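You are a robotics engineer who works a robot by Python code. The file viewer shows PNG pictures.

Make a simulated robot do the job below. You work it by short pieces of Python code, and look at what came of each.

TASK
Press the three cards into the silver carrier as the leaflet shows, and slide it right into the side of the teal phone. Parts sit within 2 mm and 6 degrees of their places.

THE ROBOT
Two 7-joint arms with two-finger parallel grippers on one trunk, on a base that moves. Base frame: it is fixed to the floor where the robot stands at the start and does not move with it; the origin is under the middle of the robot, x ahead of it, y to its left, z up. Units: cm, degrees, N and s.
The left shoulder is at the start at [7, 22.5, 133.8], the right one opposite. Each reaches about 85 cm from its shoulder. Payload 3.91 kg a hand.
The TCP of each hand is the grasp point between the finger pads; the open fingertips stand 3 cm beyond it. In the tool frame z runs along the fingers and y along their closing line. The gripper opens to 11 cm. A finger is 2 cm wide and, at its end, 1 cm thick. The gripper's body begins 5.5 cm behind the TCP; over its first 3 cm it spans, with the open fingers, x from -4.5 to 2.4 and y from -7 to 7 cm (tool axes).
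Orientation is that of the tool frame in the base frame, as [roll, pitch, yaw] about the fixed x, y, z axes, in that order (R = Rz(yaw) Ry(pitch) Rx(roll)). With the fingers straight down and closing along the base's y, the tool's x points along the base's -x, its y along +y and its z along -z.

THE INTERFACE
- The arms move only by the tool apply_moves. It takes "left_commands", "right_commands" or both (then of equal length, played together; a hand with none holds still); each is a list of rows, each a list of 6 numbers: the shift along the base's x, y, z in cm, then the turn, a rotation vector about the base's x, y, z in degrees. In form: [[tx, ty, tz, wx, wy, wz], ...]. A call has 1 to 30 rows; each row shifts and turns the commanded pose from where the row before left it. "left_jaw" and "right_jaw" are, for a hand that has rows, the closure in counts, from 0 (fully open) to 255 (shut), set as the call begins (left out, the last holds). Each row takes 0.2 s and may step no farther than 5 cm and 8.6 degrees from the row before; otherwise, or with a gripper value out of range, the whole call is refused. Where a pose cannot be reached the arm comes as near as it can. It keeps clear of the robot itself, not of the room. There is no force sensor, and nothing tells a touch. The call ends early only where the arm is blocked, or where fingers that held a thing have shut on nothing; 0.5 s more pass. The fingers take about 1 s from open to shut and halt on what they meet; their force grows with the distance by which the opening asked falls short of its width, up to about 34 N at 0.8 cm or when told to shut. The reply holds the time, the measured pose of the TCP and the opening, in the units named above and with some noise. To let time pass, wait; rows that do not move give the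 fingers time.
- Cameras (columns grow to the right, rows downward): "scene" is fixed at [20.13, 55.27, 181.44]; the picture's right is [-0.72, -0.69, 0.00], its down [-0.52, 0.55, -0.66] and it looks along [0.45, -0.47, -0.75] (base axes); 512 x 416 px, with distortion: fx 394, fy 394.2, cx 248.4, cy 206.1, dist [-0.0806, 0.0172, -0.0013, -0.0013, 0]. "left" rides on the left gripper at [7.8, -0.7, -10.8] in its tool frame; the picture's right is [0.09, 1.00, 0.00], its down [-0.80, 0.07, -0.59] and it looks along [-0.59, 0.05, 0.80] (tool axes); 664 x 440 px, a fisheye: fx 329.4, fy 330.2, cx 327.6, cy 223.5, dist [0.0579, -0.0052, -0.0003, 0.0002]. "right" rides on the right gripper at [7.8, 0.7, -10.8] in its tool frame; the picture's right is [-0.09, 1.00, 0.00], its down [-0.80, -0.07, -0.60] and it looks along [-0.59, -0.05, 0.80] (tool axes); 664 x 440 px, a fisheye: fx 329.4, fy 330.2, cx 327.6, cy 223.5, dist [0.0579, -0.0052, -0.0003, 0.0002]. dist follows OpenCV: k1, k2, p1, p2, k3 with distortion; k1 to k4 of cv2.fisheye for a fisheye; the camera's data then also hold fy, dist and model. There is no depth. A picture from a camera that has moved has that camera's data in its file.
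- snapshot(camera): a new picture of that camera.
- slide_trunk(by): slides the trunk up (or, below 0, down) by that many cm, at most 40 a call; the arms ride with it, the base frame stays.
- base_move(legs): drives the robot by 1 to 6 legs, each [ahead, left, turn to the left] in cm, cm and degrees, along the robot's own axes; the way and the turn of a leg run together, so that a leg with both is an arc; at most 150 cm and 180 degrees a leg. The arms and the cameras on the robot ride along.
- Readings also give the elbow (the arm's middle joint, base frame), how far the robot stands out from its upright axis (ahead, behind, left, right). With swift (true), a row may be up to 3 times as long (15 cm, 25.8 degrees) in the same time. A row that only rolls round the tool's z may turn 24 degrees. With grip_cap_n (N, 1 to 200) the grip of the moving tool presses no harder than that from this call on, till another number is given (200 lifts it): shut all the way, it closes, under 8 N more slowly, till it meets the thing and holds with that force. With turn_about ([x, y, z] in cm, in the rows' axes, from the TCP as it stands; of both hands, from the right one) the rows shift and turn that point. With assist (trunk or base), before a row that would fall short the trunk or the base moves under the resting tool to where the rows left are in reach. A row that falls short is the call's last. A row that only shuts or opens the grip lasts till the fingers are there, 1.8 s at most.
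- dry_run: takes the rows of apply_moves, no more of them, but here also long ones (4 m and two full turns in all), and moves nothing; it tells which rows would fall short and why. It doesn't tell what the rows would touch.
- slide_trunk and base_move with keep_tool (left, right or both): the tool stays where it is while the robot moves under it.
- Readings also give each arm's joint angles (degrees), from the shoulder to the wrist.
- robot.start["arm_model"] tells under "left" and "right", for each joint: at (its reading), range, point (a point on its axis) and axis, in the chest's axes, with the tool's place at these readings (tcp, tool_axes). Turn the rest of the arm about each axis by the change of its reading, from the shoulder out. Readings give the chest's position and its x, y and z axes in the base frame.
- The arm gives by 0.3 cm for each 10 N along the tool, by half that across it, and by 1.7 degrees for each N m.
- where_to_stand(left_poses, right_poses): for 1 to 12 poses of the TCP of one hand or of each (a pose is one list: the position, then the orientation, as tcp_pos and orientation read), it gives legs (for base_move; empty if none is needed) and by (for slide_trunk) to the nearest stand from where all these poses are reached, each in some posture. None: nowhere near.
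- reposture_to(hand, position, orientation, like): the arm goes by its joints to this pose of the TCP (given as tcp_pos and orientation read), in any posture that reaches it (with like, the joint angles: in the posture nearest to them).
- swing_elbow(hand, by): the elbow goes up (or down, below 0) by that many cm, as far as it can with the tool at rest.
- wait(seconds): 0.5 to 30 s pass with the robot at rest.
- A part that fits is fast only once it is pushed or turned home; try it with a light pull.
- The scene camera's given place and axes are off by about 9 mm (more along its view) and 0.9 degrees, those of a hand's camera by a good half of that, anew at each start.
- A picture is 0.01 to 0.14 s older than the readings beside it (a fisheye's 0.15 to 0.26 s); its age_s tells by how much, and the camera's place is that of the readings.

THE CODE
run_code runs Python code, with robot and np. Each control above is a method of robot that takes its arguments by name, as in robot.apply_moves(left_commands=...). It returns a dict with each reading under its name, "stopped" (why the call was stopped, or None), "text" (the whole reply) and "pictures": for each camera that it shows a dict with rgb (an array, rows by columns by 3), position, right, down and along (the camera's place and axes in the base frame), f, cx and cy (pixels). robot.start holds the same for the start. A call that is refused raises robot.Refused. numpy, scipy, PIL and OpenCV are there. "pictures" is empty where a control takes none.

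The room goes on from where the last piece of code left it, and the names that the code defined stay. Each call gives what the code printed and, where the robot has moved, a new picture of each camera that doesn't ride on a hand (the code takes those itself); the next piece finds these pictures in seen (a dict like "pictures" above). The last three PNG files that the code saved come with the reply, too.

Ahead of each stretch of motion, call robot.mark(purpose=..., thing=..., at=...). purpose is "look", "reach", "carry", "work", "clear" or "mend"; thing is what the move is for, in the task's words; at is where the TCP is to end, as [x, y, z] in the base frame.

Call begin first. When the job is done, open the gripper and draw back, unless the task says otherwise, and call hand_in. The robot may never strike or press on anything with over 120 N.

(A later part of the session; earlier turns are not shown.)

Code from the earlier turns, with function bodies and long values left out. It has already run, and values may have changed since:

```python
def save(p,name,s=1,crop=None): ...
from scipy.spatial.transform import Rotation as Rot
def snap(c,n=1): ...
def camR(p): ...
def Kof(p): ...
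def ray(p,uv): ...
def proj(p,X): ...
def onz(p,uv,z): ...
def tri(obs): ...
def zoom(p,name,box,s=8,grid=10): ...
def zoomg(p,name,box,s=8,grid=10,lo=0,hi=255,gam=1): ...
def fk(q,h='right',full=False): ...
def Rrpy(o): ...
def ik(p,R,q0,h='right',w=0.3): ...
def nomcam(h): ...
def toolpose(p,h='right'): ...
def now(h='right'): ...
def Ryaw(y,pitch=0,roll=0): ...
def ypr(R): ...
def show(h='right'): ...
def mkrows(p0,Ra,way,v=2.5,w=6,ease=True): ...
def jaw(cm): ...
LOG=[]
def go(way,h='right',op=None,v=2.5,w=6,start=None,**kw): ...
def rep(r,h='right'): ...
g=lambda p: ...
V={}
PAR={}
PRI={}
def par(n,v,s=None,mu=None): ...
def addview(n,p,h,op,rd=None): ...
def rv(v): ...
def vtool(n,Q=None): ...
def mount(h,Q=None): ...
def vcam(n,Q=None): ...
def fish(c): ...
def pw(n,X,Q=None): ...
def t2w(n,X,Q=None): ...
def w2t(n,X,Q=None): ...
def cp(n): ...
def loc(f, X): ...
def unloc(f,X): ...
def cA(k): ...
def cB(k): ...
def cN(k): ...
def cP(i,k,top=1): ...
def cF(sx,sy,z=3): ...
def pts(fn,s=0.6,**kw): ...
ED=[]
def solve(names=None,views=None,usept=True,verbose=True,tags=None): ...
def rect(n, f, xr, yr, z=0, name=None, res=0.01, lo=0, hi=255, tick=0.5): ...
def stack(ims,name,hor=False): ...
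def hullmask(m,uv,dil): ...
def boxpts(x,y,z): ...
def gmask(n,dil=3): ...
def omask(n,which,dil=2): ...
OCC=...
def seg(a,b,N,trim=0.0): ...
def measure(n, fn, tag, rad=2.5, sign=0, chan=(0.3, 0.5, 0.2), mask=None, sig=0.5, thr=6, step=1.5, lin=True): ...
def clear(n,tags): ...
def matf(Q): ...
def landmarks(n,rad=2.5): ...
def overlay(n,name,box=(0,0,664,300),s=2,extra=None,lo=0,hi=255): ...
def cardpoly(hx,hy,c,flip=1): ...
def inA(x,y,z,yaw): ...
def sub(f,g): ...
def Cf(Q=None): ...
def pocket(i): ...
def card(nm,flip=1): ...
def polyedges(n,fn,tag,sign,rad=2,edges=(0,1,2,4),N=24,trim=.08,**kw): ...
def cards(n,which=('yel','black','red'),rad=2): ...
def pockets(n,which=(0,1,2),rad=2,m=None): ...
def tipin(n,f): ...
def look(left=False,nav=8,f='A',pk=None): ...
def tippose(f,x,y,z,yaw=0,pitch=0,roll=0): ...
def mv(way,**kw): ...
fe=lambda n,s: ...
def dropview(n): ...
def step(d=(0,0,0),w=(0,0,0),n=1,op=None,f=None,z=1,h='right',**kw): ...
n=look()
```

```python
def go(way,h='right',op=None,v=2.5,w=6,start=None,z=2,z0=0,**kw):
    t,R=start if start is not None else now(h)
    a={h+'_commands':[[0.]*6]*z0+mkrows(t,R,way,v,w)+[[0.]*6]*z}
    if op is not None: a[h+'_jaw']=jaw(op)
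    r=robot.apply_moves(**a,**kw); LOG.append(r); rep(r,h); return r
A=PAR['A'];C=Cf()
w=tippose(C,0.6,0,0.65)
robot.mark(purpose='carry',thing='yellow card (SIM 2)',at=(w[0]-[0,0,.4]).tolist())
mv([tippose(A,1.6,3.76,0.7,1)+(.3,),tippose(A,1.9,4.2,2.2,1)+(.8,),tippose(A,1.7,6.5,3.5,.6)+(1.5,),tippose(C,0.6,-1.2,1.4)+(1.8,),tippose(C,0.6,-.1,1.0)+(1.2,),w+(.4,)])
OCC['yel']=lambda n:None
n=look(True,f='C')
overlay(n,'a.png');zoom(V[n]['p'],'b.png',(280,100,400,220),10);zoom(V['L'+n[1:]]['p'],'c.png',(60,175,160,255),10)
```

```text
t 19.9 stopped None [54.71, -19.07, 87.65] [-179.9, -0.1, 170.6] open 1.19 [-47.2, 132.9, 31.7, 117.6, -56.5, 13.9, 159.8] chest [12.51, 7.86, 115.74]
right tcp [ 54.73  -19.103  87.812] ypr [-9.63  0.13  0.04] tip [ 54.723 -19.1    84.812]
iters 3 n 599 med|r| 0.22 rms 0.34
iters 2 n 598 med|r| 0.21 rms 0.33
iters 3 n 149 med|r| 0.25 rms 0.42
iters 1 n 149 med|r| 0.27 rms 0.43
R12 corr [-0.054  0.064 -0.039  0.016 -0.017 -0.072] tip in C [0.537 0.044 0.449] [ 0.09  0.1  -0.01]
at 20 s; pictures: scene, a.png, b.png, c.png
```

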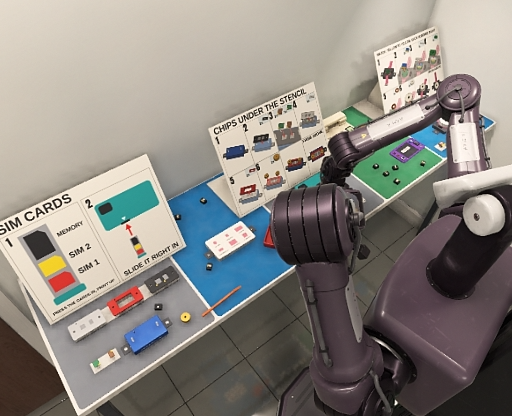

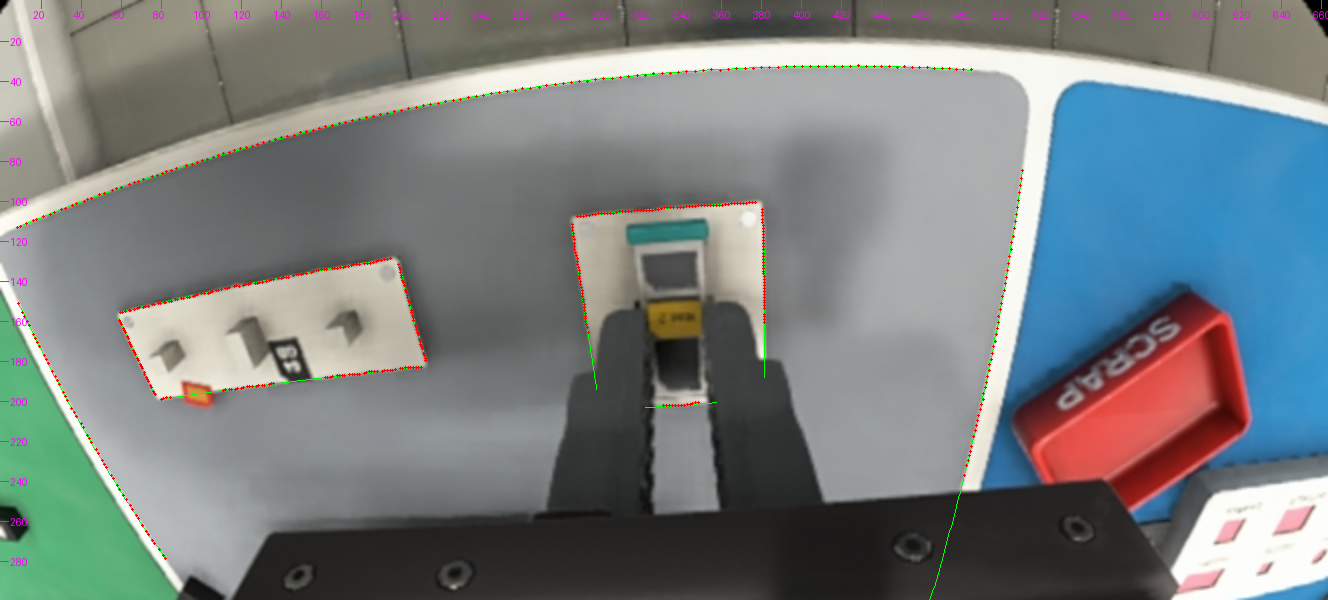

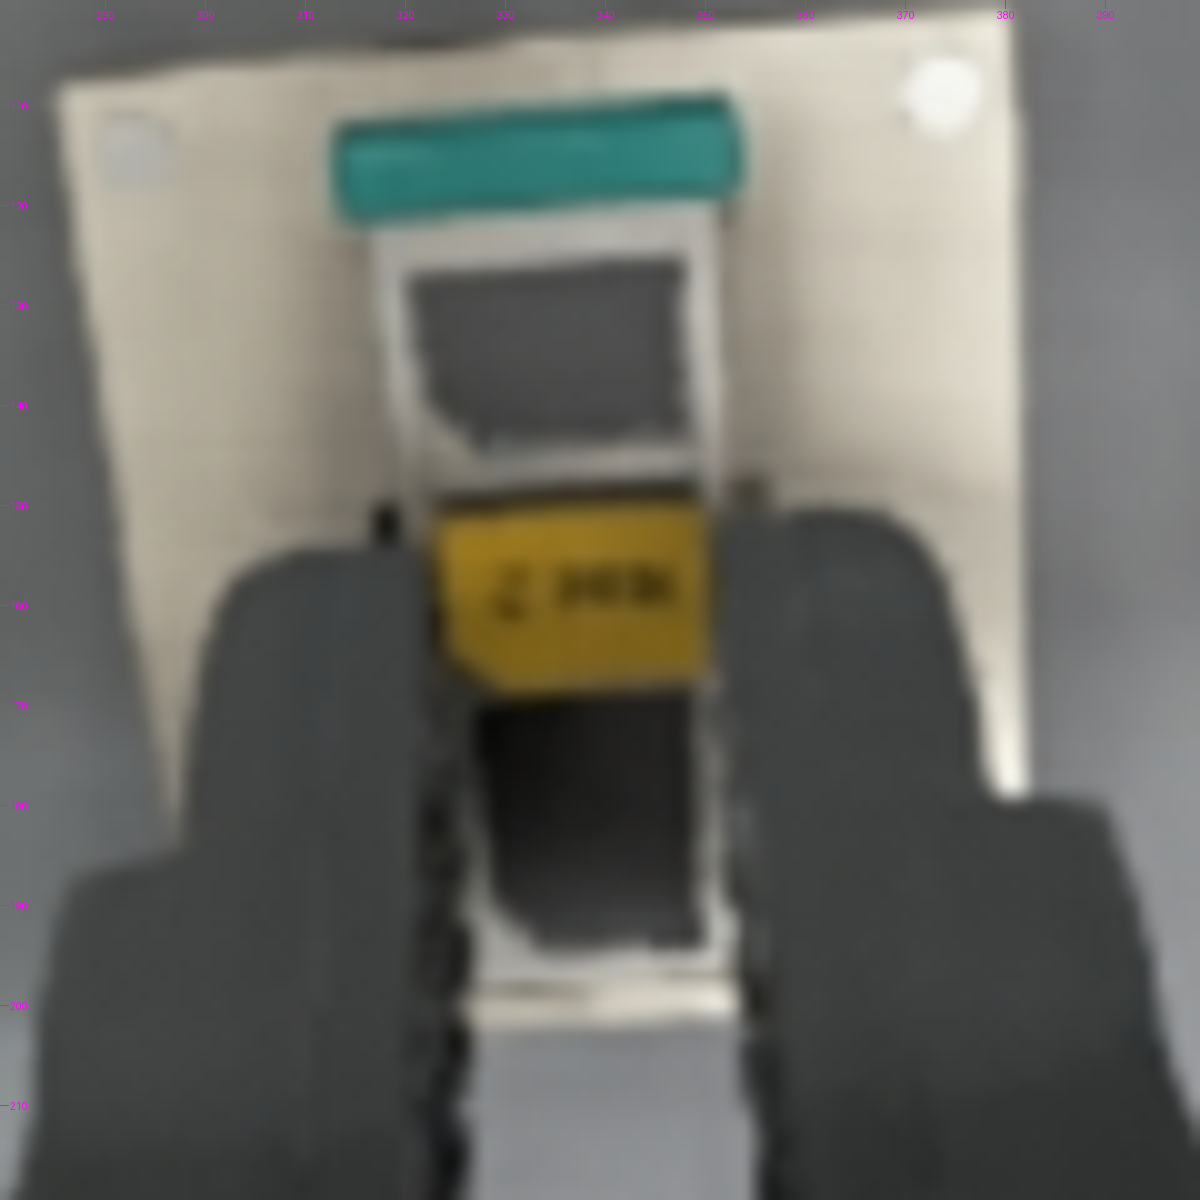

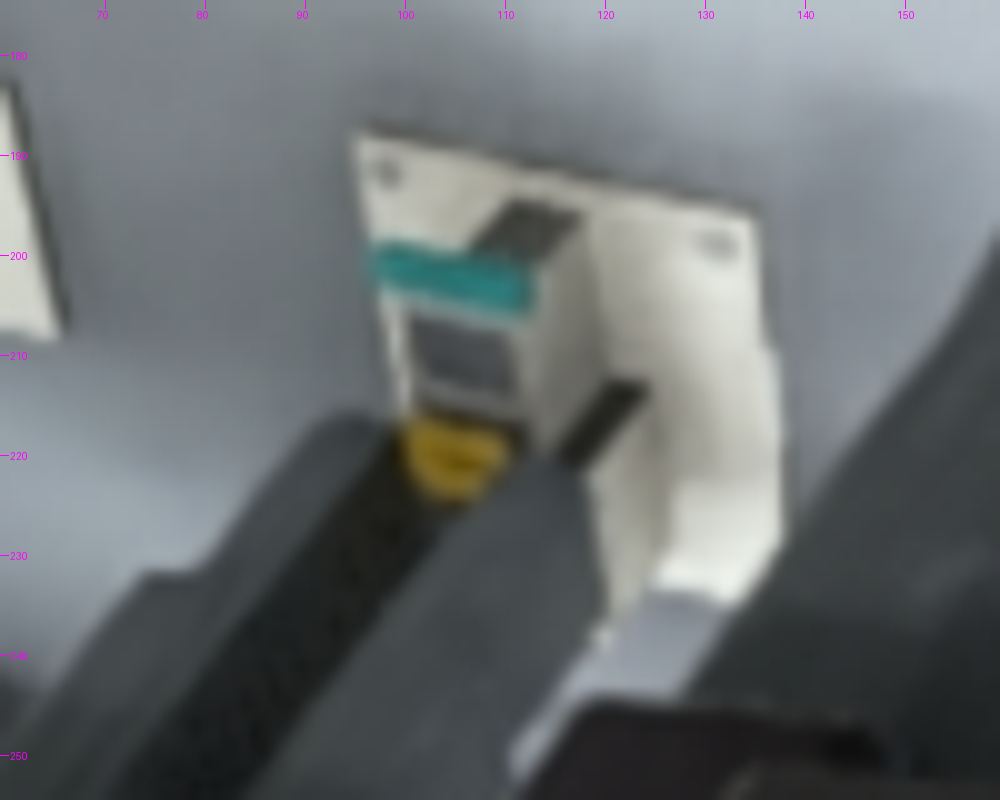

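```python
for k in ('R5','R8','L5','L6'): dropview(k)
for k in ('R3','R4'): PRI['v_'+k]=(np.zeros(6),np.array([.12]*3+[.15]*3))
for k in V:
    if k[0]=='R' and k not in('R3','R4'): PRI['v_'+k]=(np.zeros(6),np.array([.07]*3+[.08]*3))
TA=np.diag([-1.,1,-1])  # upright frame at the tip -> tool frame
def heldX(Q,nm,Pp): 
    h=Q[nm]; return (Pp@Rot.from_euler('ZYX',h[3:6],degrees=True).as_matrix().T+h[:3])@TA+[0,0,3]
def held(nm,kind='sim',flip=1): return lambda Q,n: t2w(n,heldX(Q,nm,cardpoly(*Q[kind],.3 if kind=='mem' else .22,flip)),Q)
par('hy',[-.6,0,-.05,0,0,0],np.array([1,.03,.003,2,.01,.01]))
n='R12'
for it in range(2):
    m=np.zeros((440,664),np.uint8);hullmask(m,pw(n,held('hy')(PAR,n)),1)
    pockets(n,m=m);clear(n,['held']);polyedges(n,held('hy'),'held',-1,2,chan=(.6,.4,-1),edges=(0,2));polyedges(n,held('hy'),'held',-1,2,chan=(.6,.4,0),edges=(1,4))
    pockets('R11');pockets('R4');cards(n,['black','red']);cards('R11',['black','red'])
    solve(verbose=['m_right','A','B','C','pk','sim','hy','nest','black','red','mat'] if it else False)
print(tipin('R11',PAR['A']),tipin(n,Cf()))
print('card in C',unloc(Cf(),t2w(n,heldX(PAR,'hy',np.zeros((1,3))))))
overlay(n,'a.png',(300,105,380,205),13)
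```

```text
iters 5 n 7344 med|r| 0.23 rms 0.41
m_right [-0.351 -0.499 -0.4    0.315 -0.347 -0.109] +- [0.026 0.015 0.041 0.04  0.04  0.066]
A [ 52.144 -31.829  82.153  -9.488] +- [0.034 0.023 0.048 0.068]
B [ 54.794 -19.063  82.153  -9.467] +- [0.034 0.022 0.049 0.079]
nest [-0.291  1.978  1.138  2.062] +- [0.035 0.019 0.02  0.027]
mat [ -5.651 -10.862  22.89   -0.28   -0.04 ] +- [0.004 0.012 0.017 0.01  0.023]
C [-0.686 -0.009  2.104 -0.122] +- [0.005 0.005 0.008 0.106]
pk [-1.12   1.426  0.469  0.644  0.775  0.582] +- [0.004 0.005 0.002 0.003 0.004 0.003]
sim [0.464 0.622] +- [0.003 0.004]
black [0.971 0.901 0.069 0.062] +- [0.008 0.005 0.013 0.492]
red [  1.73   -3.431   0.084 -17.74 ] +- [0.011 0.011 0.019 0.574]
hy [-0.577  0.001 -0.05  -0.234  0.    -0.   ] +- [0.015 0.008 0.003 0.704 0.01  0.01 ]
iters 3 n 7372 med|r| 0.23 rms 0.41
(array([1.471, 3.742, 0.134]), array([ 1.05, -0.04,  0.02])) (array([0.532, 0.037, 0.455]), array([0.02, 0.13, 0.05]))
card in C [[-0.04503702  0.03772392  0.40611434]]
at 20 s; pictures: a.png
```

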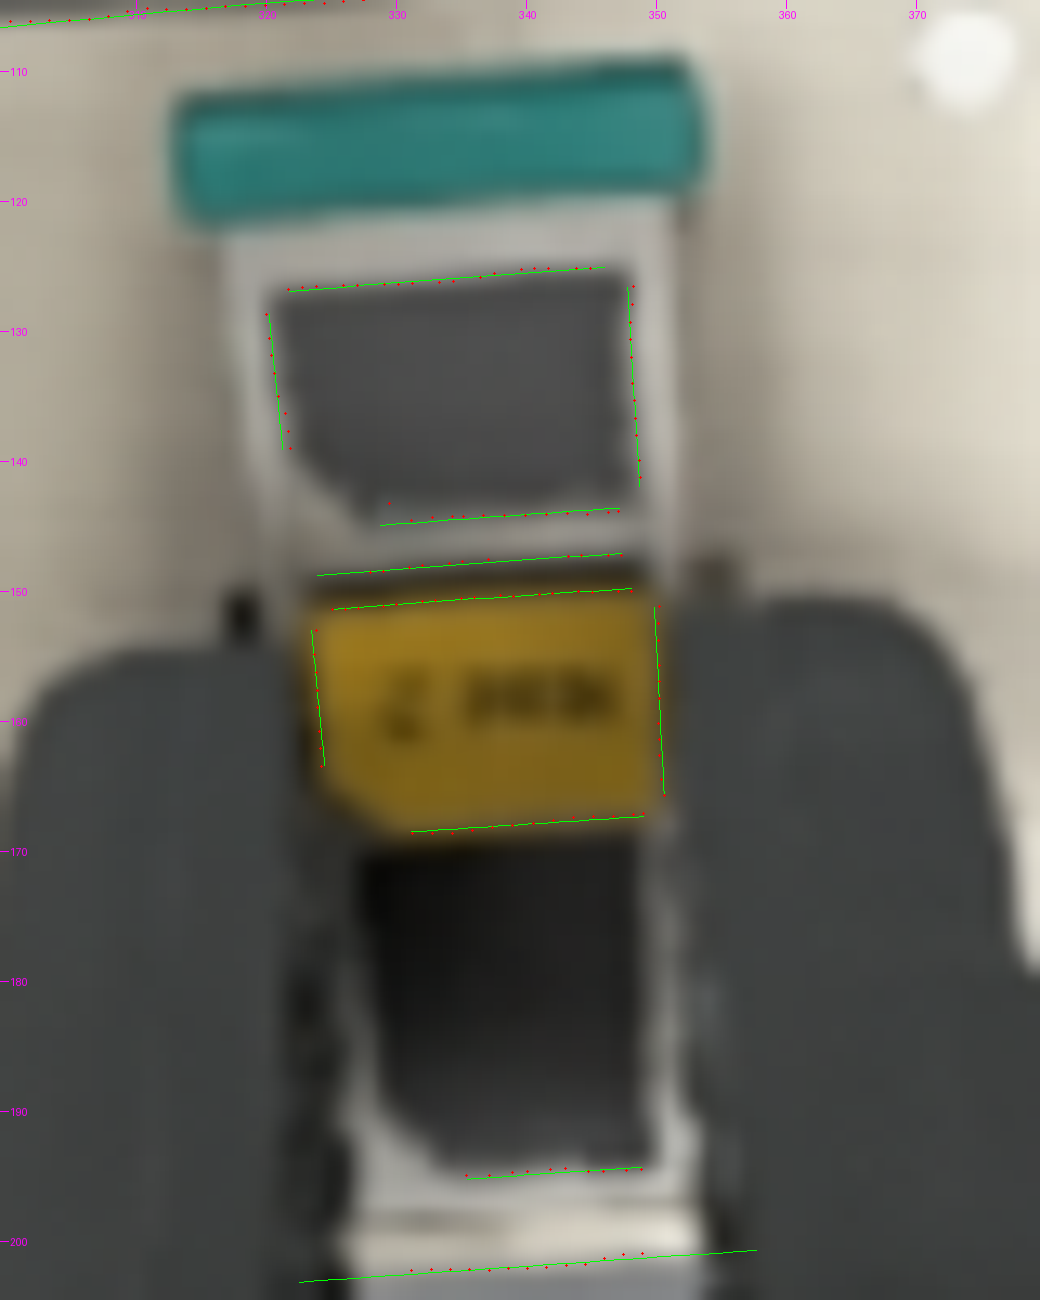

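```python
Z0=0.134
def lookC(left=False,hm=None,which=(0,1,2)):
    n=look(left,f='C')
    m=np.zeros((440,664),np.uint8)
    if hm: hullmask(m,pw(n,hm(PAR,n)),3)
    pockets(n,which,m=m);par('C_tmp',PAR['C']);Cold=PAR['C'].copy();PRI['C']=(Cold,np.array([.1,.1,.001,.5]))
    solve(['C'],[n],verbose=False);print('C now',PAR['C'].round(3),'tip in local C',*tipin(n,Cf()));PAR['C']=Cold;PRI.pop('C');PAR.pop('C_tmp');return n
step((0.028,-0.037,-0.21),n=2,z=2,f=Cf());n=lookC(hm=held('hy'))
zoom(V[n]['p'],'b.png',(300,105,380,205),10)
```

```text
t 20.7 stopped None [54.65, -19.12, 87.49] [-179.9, -0.1, 170.6] open 1.19 [-47.4, 132.8, 31.5, 117.5, -56.3, 13.6, 159.6] chest [12.65, 7.81, 115.83]
right tcp [ 54.68  -19.134  87.62 ] ypr [-9.56  0.14  0.04] tip [ 54.673 -19.131  84.62 ]
iters 3 n 594 med|r| 0.22 rms 0.8
iters 2 n 596 med|r| 0.21 rms 0.31
R13 corr [-0.017  0.019 -0.088  0.068 -0.017 -0.079] tip in C [ 0.543 -0.057  0.21 ] [0.03 0.12 0.04]
iters 3 n 647 med|r| 0.21 rms 0.34
C now [-0.732 -0.04   2.104 -0.015] tip in local C [ 0.588 -0.026  0.21 ] [-0.08  0.12  0.04]
at 21 s; pictures: scene, b.png
```

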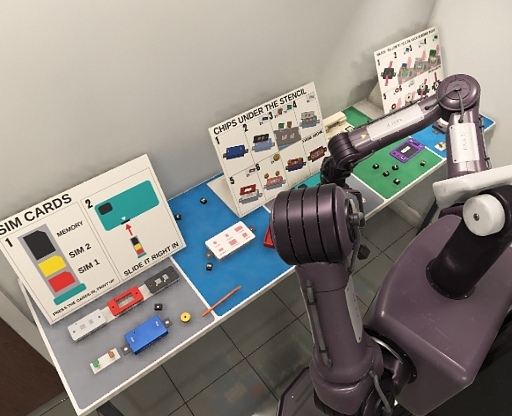

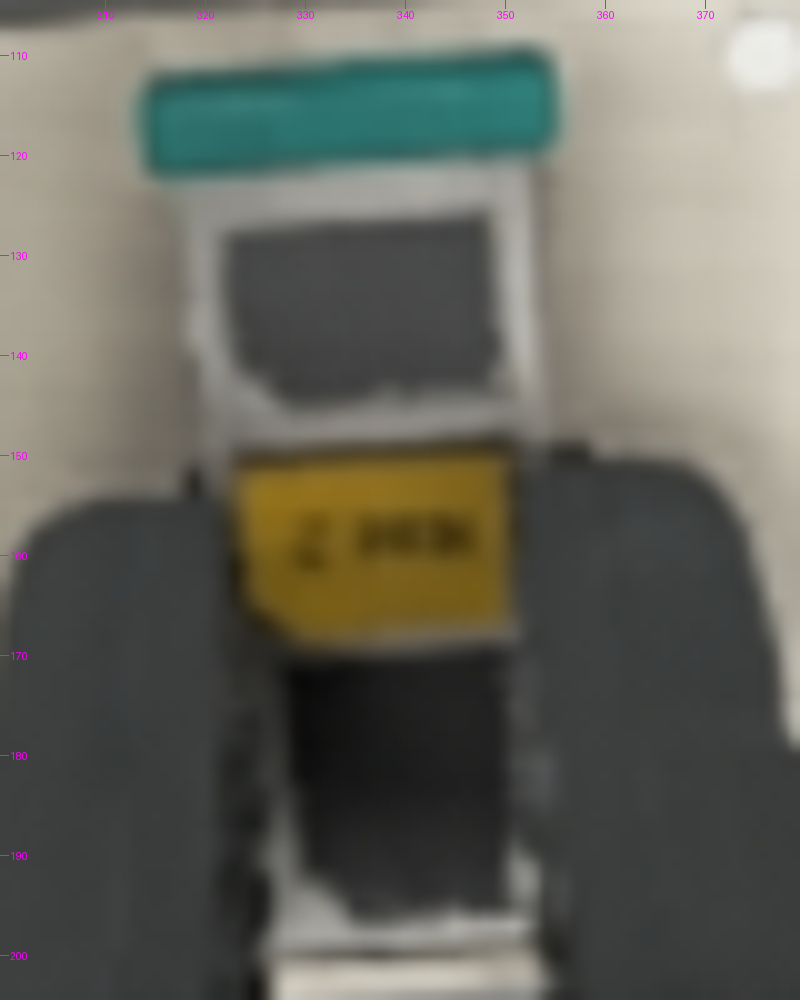

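```python
stack([rect(k,Cf(),(-2.6,3.0),(-1.4,1.4),res=0.005) for k in ('R12','R13')],'a.png',True)
for k in ('R12','R13'):
    for o in ED:
        if o[0]==k and o[6] in('pk','nest','B','A','mat'):
            r=((pw(k,o[1](PAR,k)[o[2]])-o[3])*o[4]).sum(1);print(k,o[6],len(r),o[3].mean(0).round(),o[4].mean(0).round(1),r.mean().round(2),r.std().round(2))
```

```text
R12 A 93 [127. 142.] [-0.2 -1. ] 0.15 0.19
R12 B 60 [333. 104.] [-0.1 -1. ] 0.01 0.21
R12 A 35 [205. 156.] [ 1.  -0.3] 0.07 0.13
R12 B 38 [381. 133.] [ 1. -0.] 0.12 0.15
R12 A 56 [159. 189.] [0.1 1. ] -0.02 0.19
R12 A 29 [ 68. 179.] [-0.9  0.4] -0.12 0.08
R12 B 37 [289. 139.] [-1.   0.2] 0.04 0.18
R12 nest 13 [340. 202.] [0.1 1. ] 0.07 0.22
R12 mat 138 [228.  59.] [-0.2 -1. ] -0.03 0.13
R12 mat 49 [497. 164.] [1.  0.2] -0.02 0.14
R12 mat 50 [ 44. 217.] [-0.9  0.5] 0.05 0.07
R12 pk 17 [333. 126.] [-0.1 -1. ] -0.06 0.17
R12 pk 11 [348. 134.] [ 1.  -0.1] -0.08 0.16
R12 pk 13 [339. 144.] [0.1 1. ] 0.12 0.48
R12 pk 8 [321. 134.] [-1.   0.1] 0.16 0.31
R12 pk 11 [337. 148.] [-0.1 -1. ] -0.04 0.13
R12 pk 10 [342. 195.] [0.1 1. ] 0.11 0.2
R13 A 94 [126. 143.] [-0.2 -1. ] 0.2 0.17
R13 B 60 [335. 105.] [-0.1 -1. ] -0.05 0.23
R13 A 35 [205. 157.] [ 1.  -0.3] 0.09 0.12
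R13 B 38 [384. 134.] [ 1. -0.] -0.04 0.22
R13 A 56 [160. 190.] [0.1 1. ] -0.03 0.19
R13 A 30 [ 67. 179.] [-0.9  0.4] -0.06 0.08
R13 B 33 [290. 137.] [-1.   0.1] 0.05 0.2
R13 nest 13 [341. 204.] [0.1 1. ] 0.18 0.19
R13 mat 138 [228.  59.] [-0.2 -1. ] -0.03 0.14
R13 mat 48 [500. 165.] [1.  0.2] 0.03 0.13
R13 mat 51 [ 43. 217.] [-0.9  0.5] 0.06 0.09
R13 pk 18 [336. 127.] [-0.1 -1. ] -0.91 0.19
R13 pk 11 [350. 135.] [ 1.  -0.1] 0.79 0.38
R13 pk 6 [341. 145.] [0.1 1. ] 1.14 0.32
R13 pk 8 [322. 136.] [-1.   0.1] -0.59 0.17
R13 pk 8 [343. 196.] [0.1 1. ] 0.64 0.23
at 21 s; pictures: a.png
```

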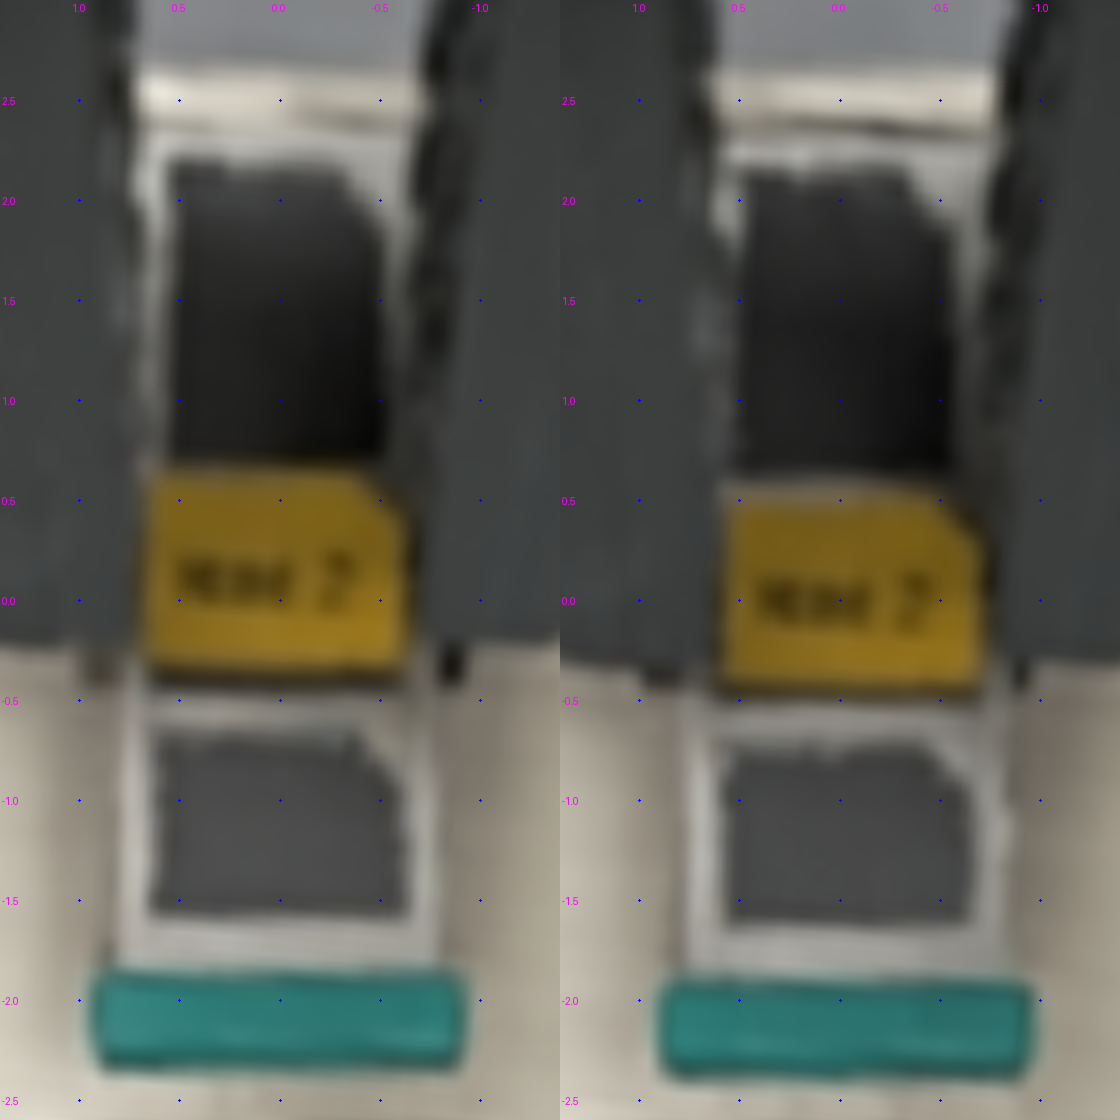

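```python
clear('R13',['pk'])
step(op=1.7,z=3);n=lookC(hm=held('hy'))
stack([rect(k,Cf(),(-2.6,3.0),(-1.4,1.4),res=0.005) for k in ('R13',n)],'a.png',True)
```

```text
t 22.4 stopped None [54.69, -19.08, 87.52] [-179.8, 0.0, 170.6] open 1.63 [-47.5, 132.9, 31.6, 117.5, -56.3, 13.5, 159.8] chest [12.64, 7.81, 115.83]
right tcp [ 54.756 -19.123  87.581] ypr [-9.54 -0.07 -0.1 ] tip [ 54.759 -19.128  84.581]
iters 3 n 593 med|r| 0.21 rms 1.42
iters 2 n 587 med|r| 0.22 rms 0.32
R14 corr [-0.07   0.064 -0.066  0.026 -0.004 -0.074] tip in C [0.545 0.005 0.227] [ 0.05 -0.04 -0.12]
iters 8 n 669 med|r| 0.23 rms 0.42
C now [-0.727 -0.04   2.104  0.061] tip in local C [0.585 0.035 0.228] [-0.14 -0.04 -0.12]
at 22 s; pictures: scene, a.png
```

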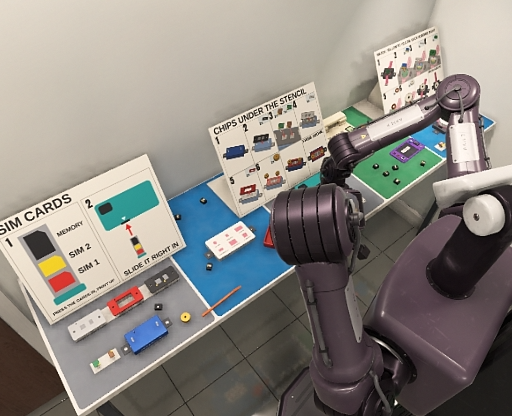

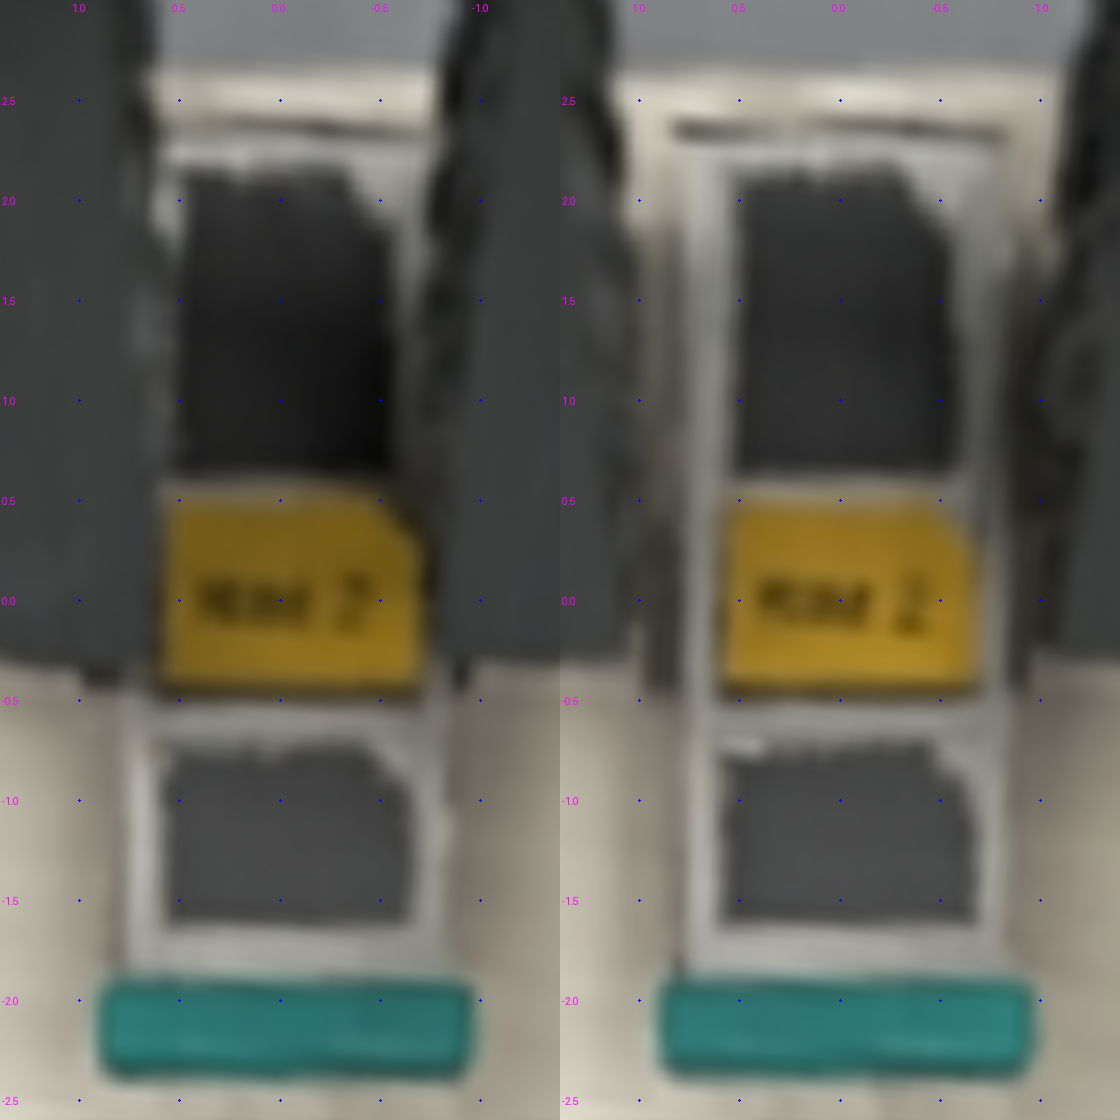

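```python
clear(n,['pk'])
# freeze calibration; the carrier now has a new place
FROZ=[o for o in ED if o[6]=='pk'];ED[:]=[o for o in ED if o[6]!='pk'];Corig=PAR['C'].copy()
PAR['C']=np.array([-0.729,-0.04,2.104,0.]);C=Cf()
robot.mark(purpose='work',thing='yellow card (SIM 2)',at=tippose(C,0,0,0.2)[0].tolist())
mv([tippose(C,0.45,0.02,0.7)+(.25,)],z=0)
step((-0.42,-0.02,0),n=3,z=1,op=0,f=C,grip_cap_n=15)
n=lookC(which=(0,2));clear(n,['pk'])
zoom(V[n]['p'],'b.png',(300,105,380,205),10)
```

```text
t 23.3 stopped None [54.54, -19.15, 87.96] [-179.8, 0.0, 170.6] open 1.63 [-46.5, 132.5, 31.6, 118.2, -56.9, 13.9, 159.9] chest [12.65, 7.81, 115.83]
right tcp [ 54.515 -19.087  88.092] ypr [-9.55 -0.01 -0.07] tip [ 54.515 -19.09   85.092]
t 24.6 stopped None [54.14, -19.0, 88.04] [180.0, -0.2, 170.6] open 0.0 [-46.1, 132.1, 31.4, 118.8, -57.1, 13.9, 159.9] chest [12.64, 7.81, 115.83]
right tcp [ 54.192 -19.001  88.262] ypr [-9.57  0.2   0.11] tip [ 54.183 -18.993  85.262]
iters 3 n 574 med|r| 0.21 rms 0.35
iters 2 n 571 med|r| 0.21 rms 0.35
R15 corr [-0.117 -0.012 -0.152  0.022  0.012 -0.092] tip in C [-0.026 -0.028  0.742] [-0.11  0.21  0.07]
iters 3 n 604 med|r| 0.22 rms 0.36
C now [-0.729 -0.052  2.104 -0.093] tip in local C [-0.026 -0.016  0.742] [-0.02  0.21  0.07]
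at 25 s; pictures: scene, b.png
```

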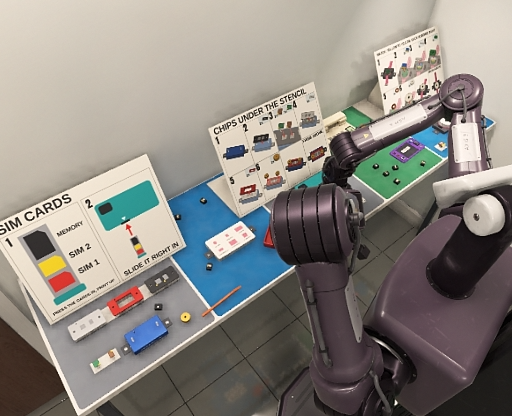

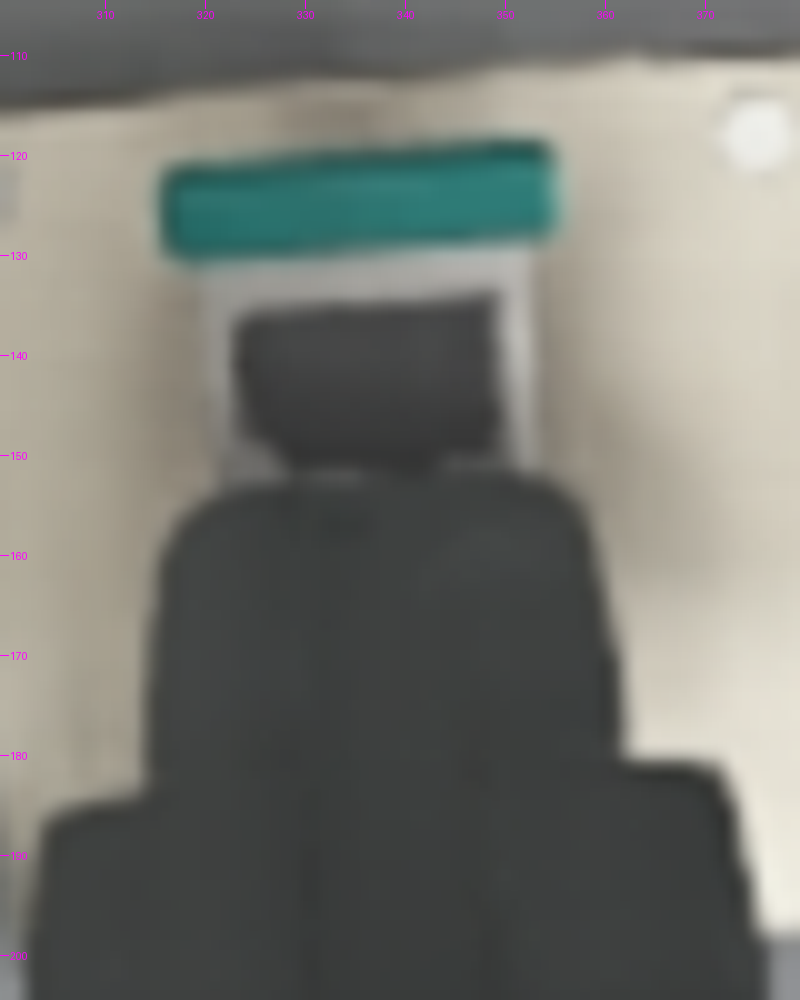

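```python
step((0,0.02,-0.58),n=3,z=2,f=C);n=lookC(which=(0,));clear(n,['pk'])
step((0,0,-0.35),n=2,z=3,f=C);n=lookC(which=(0,));clear(n,['pk'])
zoom(V[n]['p'],'b.png',(300,105,380,205),10)
```

```text
t 25.7 stopped None [54.07, -18.9, 87.46] [179.9, -0.3, 170.5] open 0.0 [-47.0, 132.3, 31.4, 118.8, -56.5, 13.3, 160.3] chest [12.64, 7.81, 115.83]
right tcp [ 54.013 -18.939  87.641] ypr [-9.55  0.22 -0.06] tip [ 54.001 -18.941  84.641]
iters 3 n 567 med|r| 0.22 rms 0.31
iters 2 n 566 med|r| 0.21 rms 0.31
R16 corr [-0.013  0.029 -0.07   0.049  0.003 -0.074] tip in C [-0.069  0.087  0.224] [-0.13  0.27  0.07]
iters 3 n 593 med|r| 0.22 rms 0.33
C now [-0.732 -0.034  2.104  0.   ] tip in local C [-0.066  0.081  0.224] [-0.13  0.27  0.07]
t 26.8 stopped None [54.0, -18.95, 87.33] [180.0, -0.2, 170.5] open 0.0 [-47.4, 132.5, 31.4, 118.6, -56.3, 13.1, 160.2] chest [12.44, 7.74, 115.78]
right tcp [ 54.119 -19.034  87.531] ypr [-9.66  0.13  0.06] tip [ 54.113 -19.029  84.531]
iters 3 n 571 med|r| 0.23 rms 0.35
iters 2 n 566 med|r| 0.24 rms 0.35
R17 corr [-0.02   0.114 -0.089  0.008  0.018  0.01 ] tip in C [-0.056  0.1    0.085] [-0.1   0.19  0.03]
iters 3 n 593 med|r| 0.24 rms 0.36
C now [-0.723 -0.027  2.104 -0.019] tip in local C [-0.062  0.087  0.085] [-0.08  0.19  0.03]
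at 27 s; pictures: scene, b.png
```

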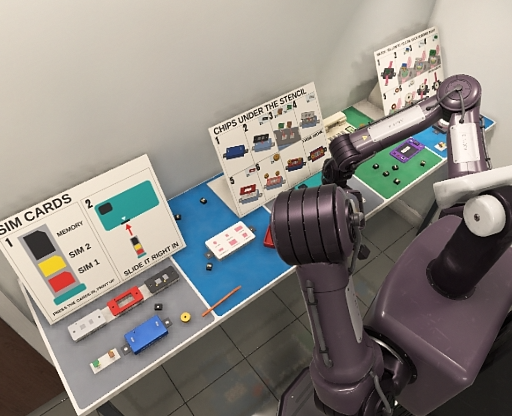

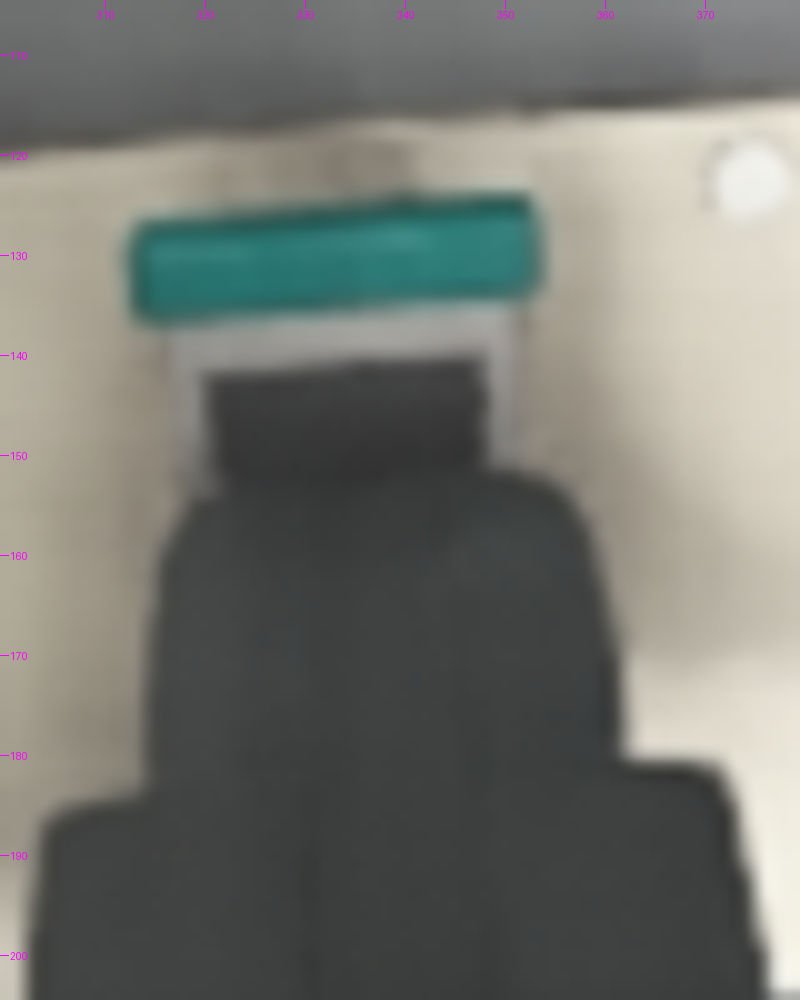

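```python
robot.mark(purpose='clear',thing='yellow card (SIM 2)',at=tippose(C,0.5,-.3,1.3)[0].tolist())
step((0,0,0.7),n=2,z=0,f=C)
step((0.5,-0.3,0.8),n=2,z=2,f=C,op=1.9,grip_cap_n=4);n=lookC(True,which=(0,2));clear(n,['pk'])
stack([rect(k,Cf(),(-2.6,3.0),(-1.4,1.4),res=0.005) for k in ('R14',n,'L'+n[1:])],'a.png',True)
```

```text
t 27.6 stopped None [54.09, -18.87, 87.84] [179.9, -0.2, 170.5] open 0.0 [-46.5, 132.3, 31.6, 118.9, -56.8, 13.6, 160.3] chest [12.49, 7.72, 115.77]
right tcp [ 54.14  -18.888  88.067] ypr [-9.58  0.16  0.14] tip [ 54.133 -18.879  85.067]
t 28.5 stopped None [54.61, -19.44, 88.63] [179.9, -0.3, 170.5] open 1.9 [-45.3, 132.1, 31.4, 118.1, -57.6, 15.1, 159.2] chest [12.58, 7.71, 115.85]
right tcp [ 54.564 -19.361  88.613] ypr [-9.58  0.19  0.12] tip [ 54.555 -19.353  85.613]
iters 3 n 591 med|r| 0.22 rms 1.15
iters 2 n 584 med|r| 0.22 rms 0.32
iters 3 n 150 med|r| 0.24 rms 0.72
iters 2 n 149 med|r| 0.23 rms 0.39
R18 corr [-0.122  0.131  0.005  0.043  0.021 -0.029] tip in C [ 0.424 -0.209  1.37 ] [-0.1   0.27  0.15]
iters 3 n 684 med|r| 0.22 rms 0.35
C now [-0.716 -0.04   2.104  0.063] tip in local C [ 0.41 -0.21  1.37] [-0.17  0.27  0.15]
at 29 s; pictures: scene, a.png
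```

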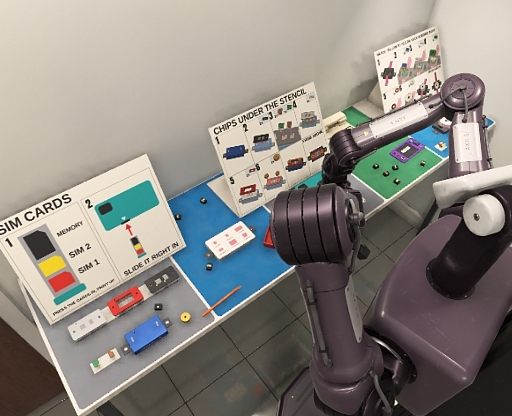

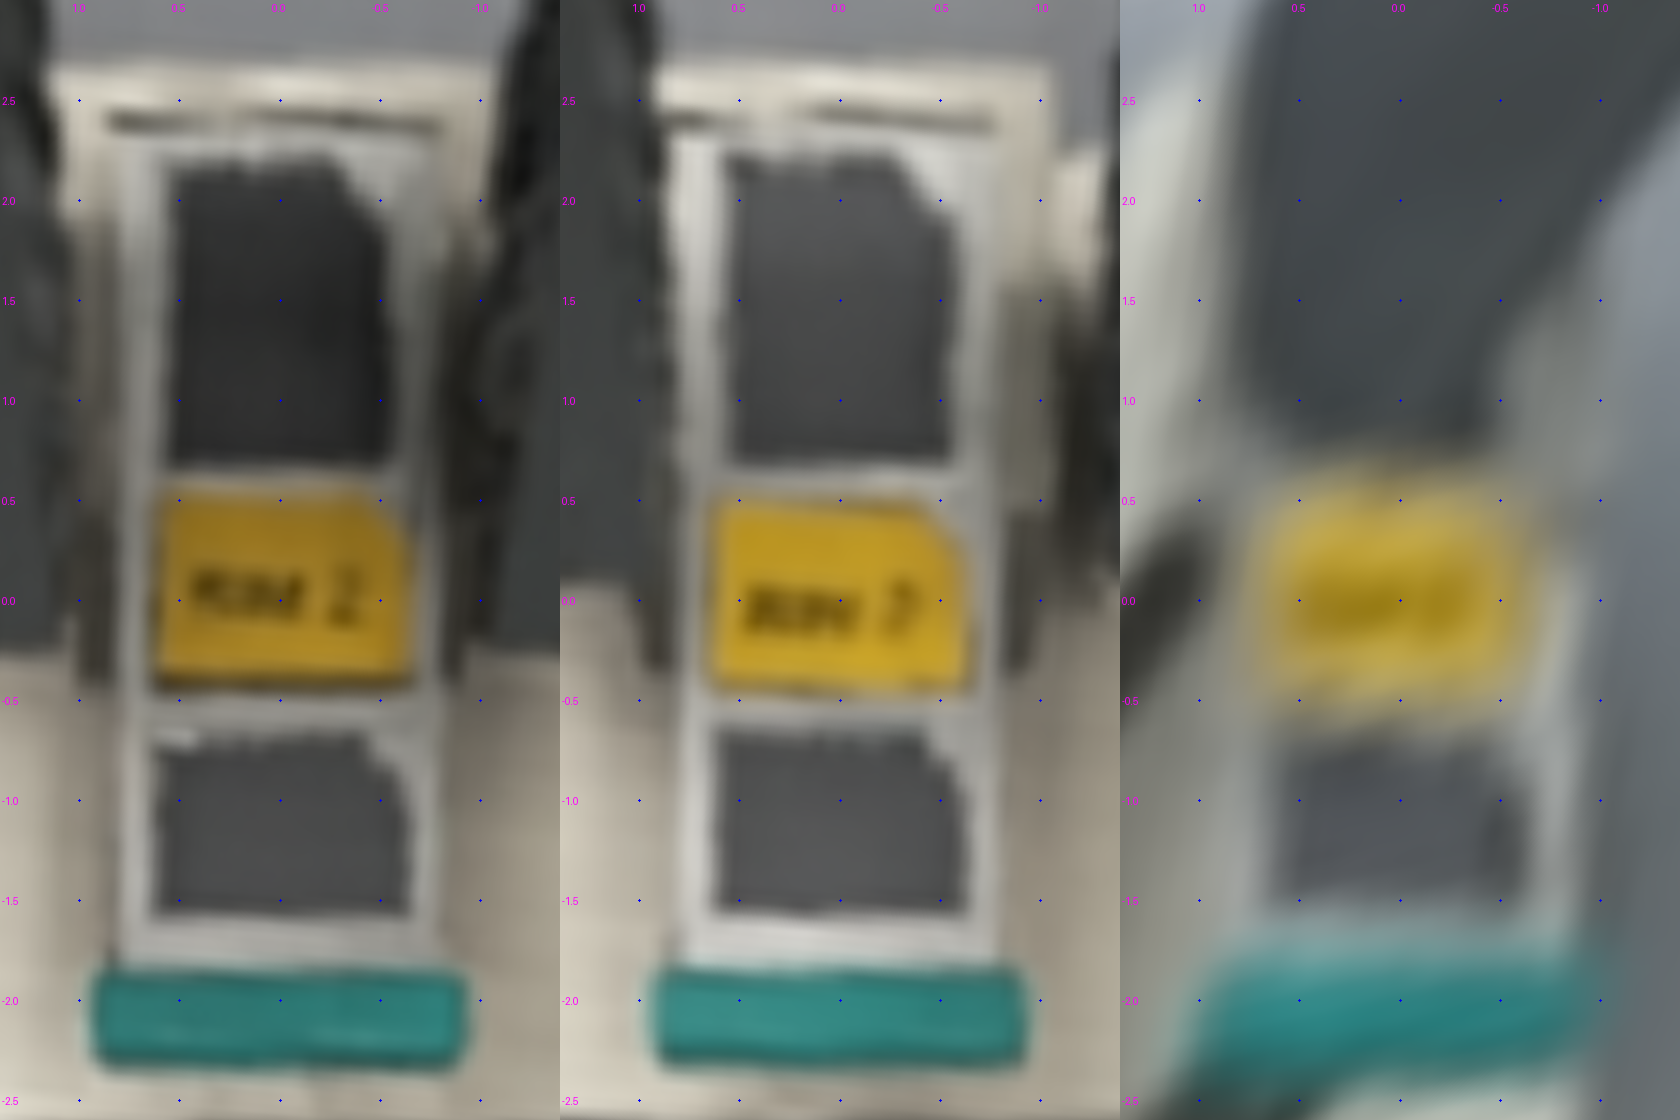

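```python
A=PAR['A']
w=tippose(A,1.76,0.94,0.6,0)
robot.mark(purpose='reach',thing='black memory card',at=(w[0]-[0,0,.45]).tolist())
mv([tippose(A,2.0,8,3.3,0)+(2.5,),tippose(A,2.0,2.2,2.3,0)+(2.2,),tippose(A,1.85,1.05,1.5,0)+(1.,),w+(.5,)])
n=look();cards(n,['black','red']);solve(['black','red'])
zoomg(V[n]['p'],'b.png',(220,110,400,220),8,hi=200)
rect(n,Cf(),(-2.6,3.0),(-1.4,1.4),res=0.005,name='a.png')
```

```text
t 31.0 stopped None [54.12, -31.32, 85.72] [-179.8, 0.1, 170.5] open 1.9 [-38.7, 119.2, 16.3, 109.7, -58.3, 12.4, 137.0] chest [12.59, 7.72, 115.8]
right tcp [ 54.106 -31.379  85.755] ypr [-9.55 -0.09 -0.22] tip [ 54.109 -31.392  82.755]
iters 3 n 572 med|r| 0.19 rms 0.31
iters 1 n 573 med|r| 0.2 rms 0.32
R19 corr [-0.035 -0.032 -0.028  0.035  0.043 -0.032] tip in A [1.837 0.75  0.557] [-0.07 -0.05 -0.18]
black [ 0.967  0.904  0.075 -0.114] +- [0.006 0.003 0.01  0.378]
red [  1.732  -3.434   0.08  -17.738] +- [0.009 0.009 0.016 0.51 ]
iters 4 n 10921 med|r| 0.22 rms 0.36
at 31 s; pictures: scene, b.png, a.png
```

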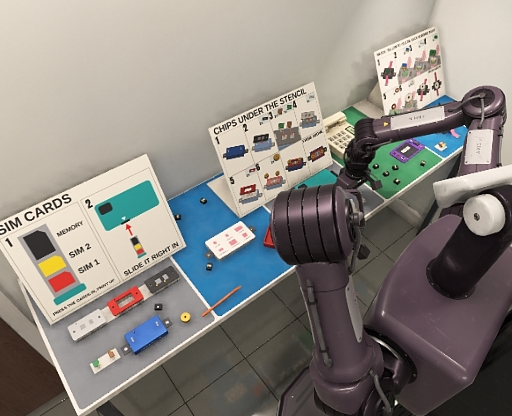

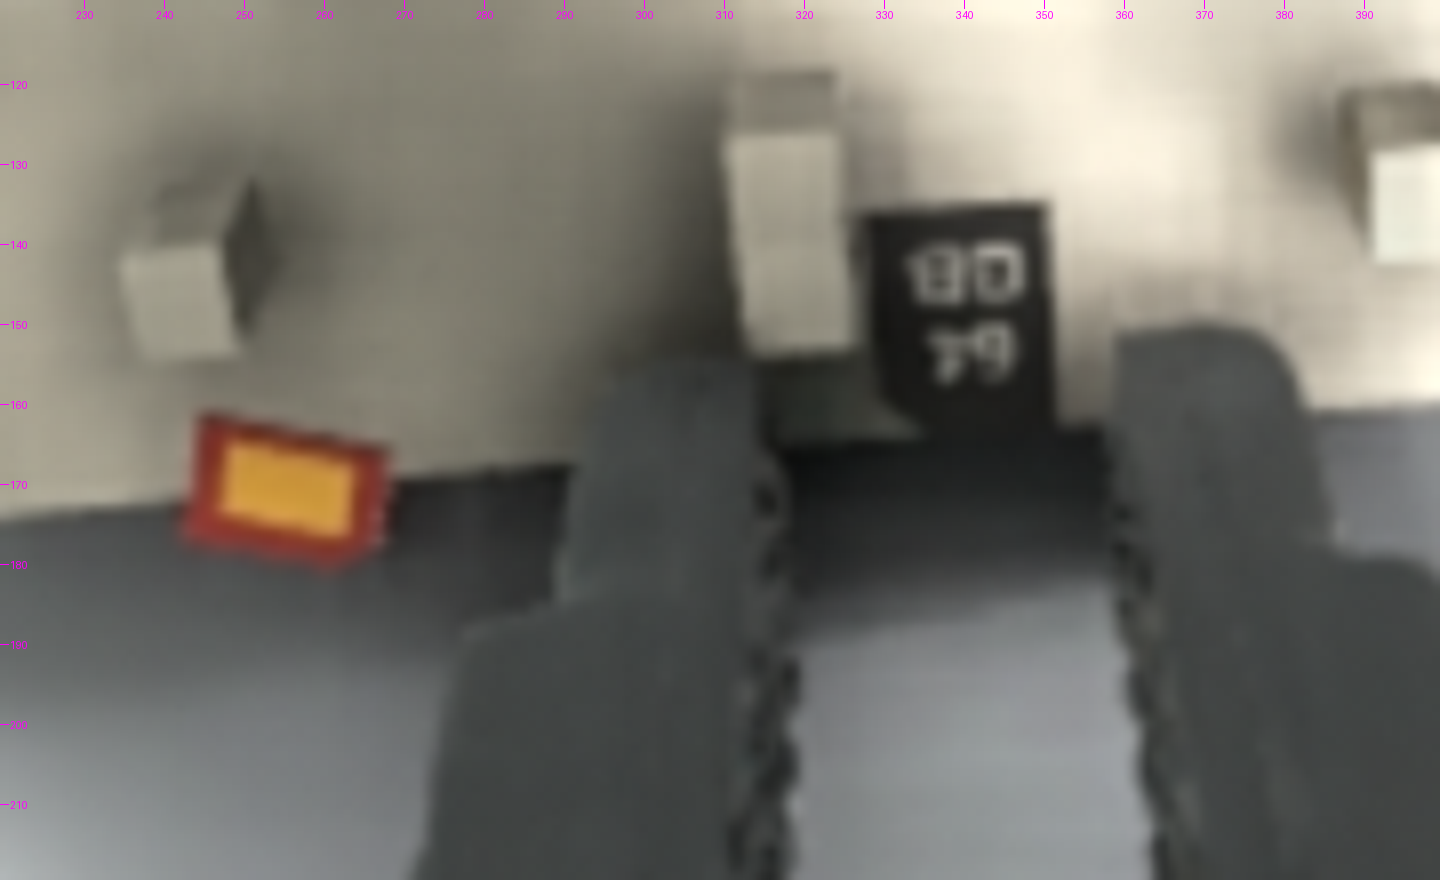

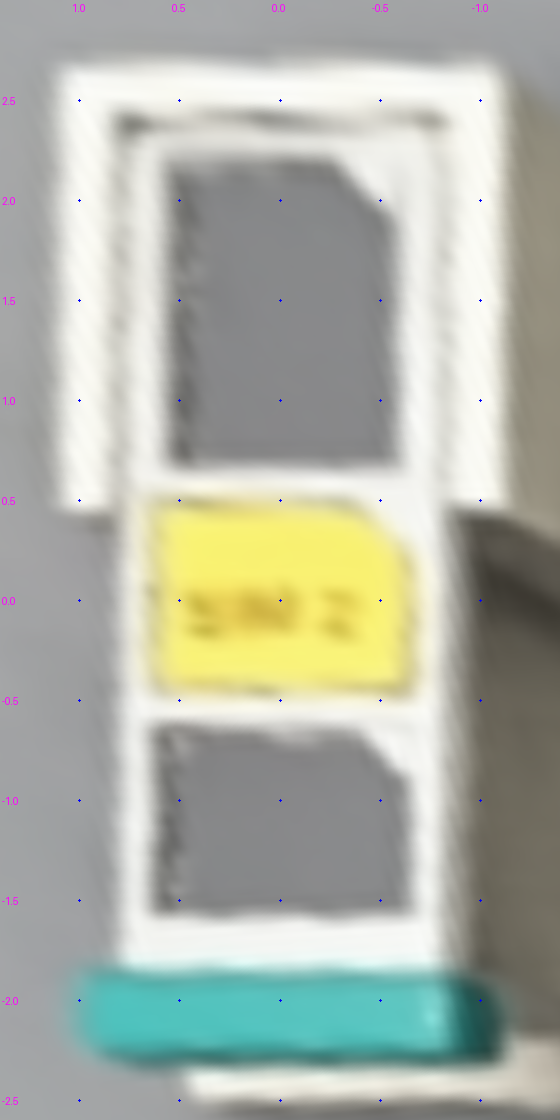

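```python
t,R=vtool(n)
mv([tippose(A,1.72,0.92,0.3,0)+(.2,),tippose(A,1.72,0.92,0.03,0)+(.15,)]);n=look()
zoomg(V[n]['p'],'b.png',(270,110,400,220),8,hi=200)
```

```text
t 32.3 stopped None [54.13, -31.2, 85.3] [-179.8, 0.0, 170.8] open 1.86 [-39.8, 119.6, 16.7, 109.7, -57.5, 12.1, 137.2] chest [12.58, 7.72, 115.8]
right tcp [ 54.089 -31.203  85.459] ypr [-9.15 -0.13 -0.15] tip [ 54.094 -31.212  82.459]
iters 3 n 572 med|r| 0.21 rms 1.27
iters 2 n 577 med|r| 0.21 rms 0.31
R20 corr [-0.029  0.063 -0.087  0.04   0.024  0.077] tip in A [1.798 0.992 0.14 ] [ 0.39 -0.03 -0.14]
at 32 s; pictures: scene, b.png
```

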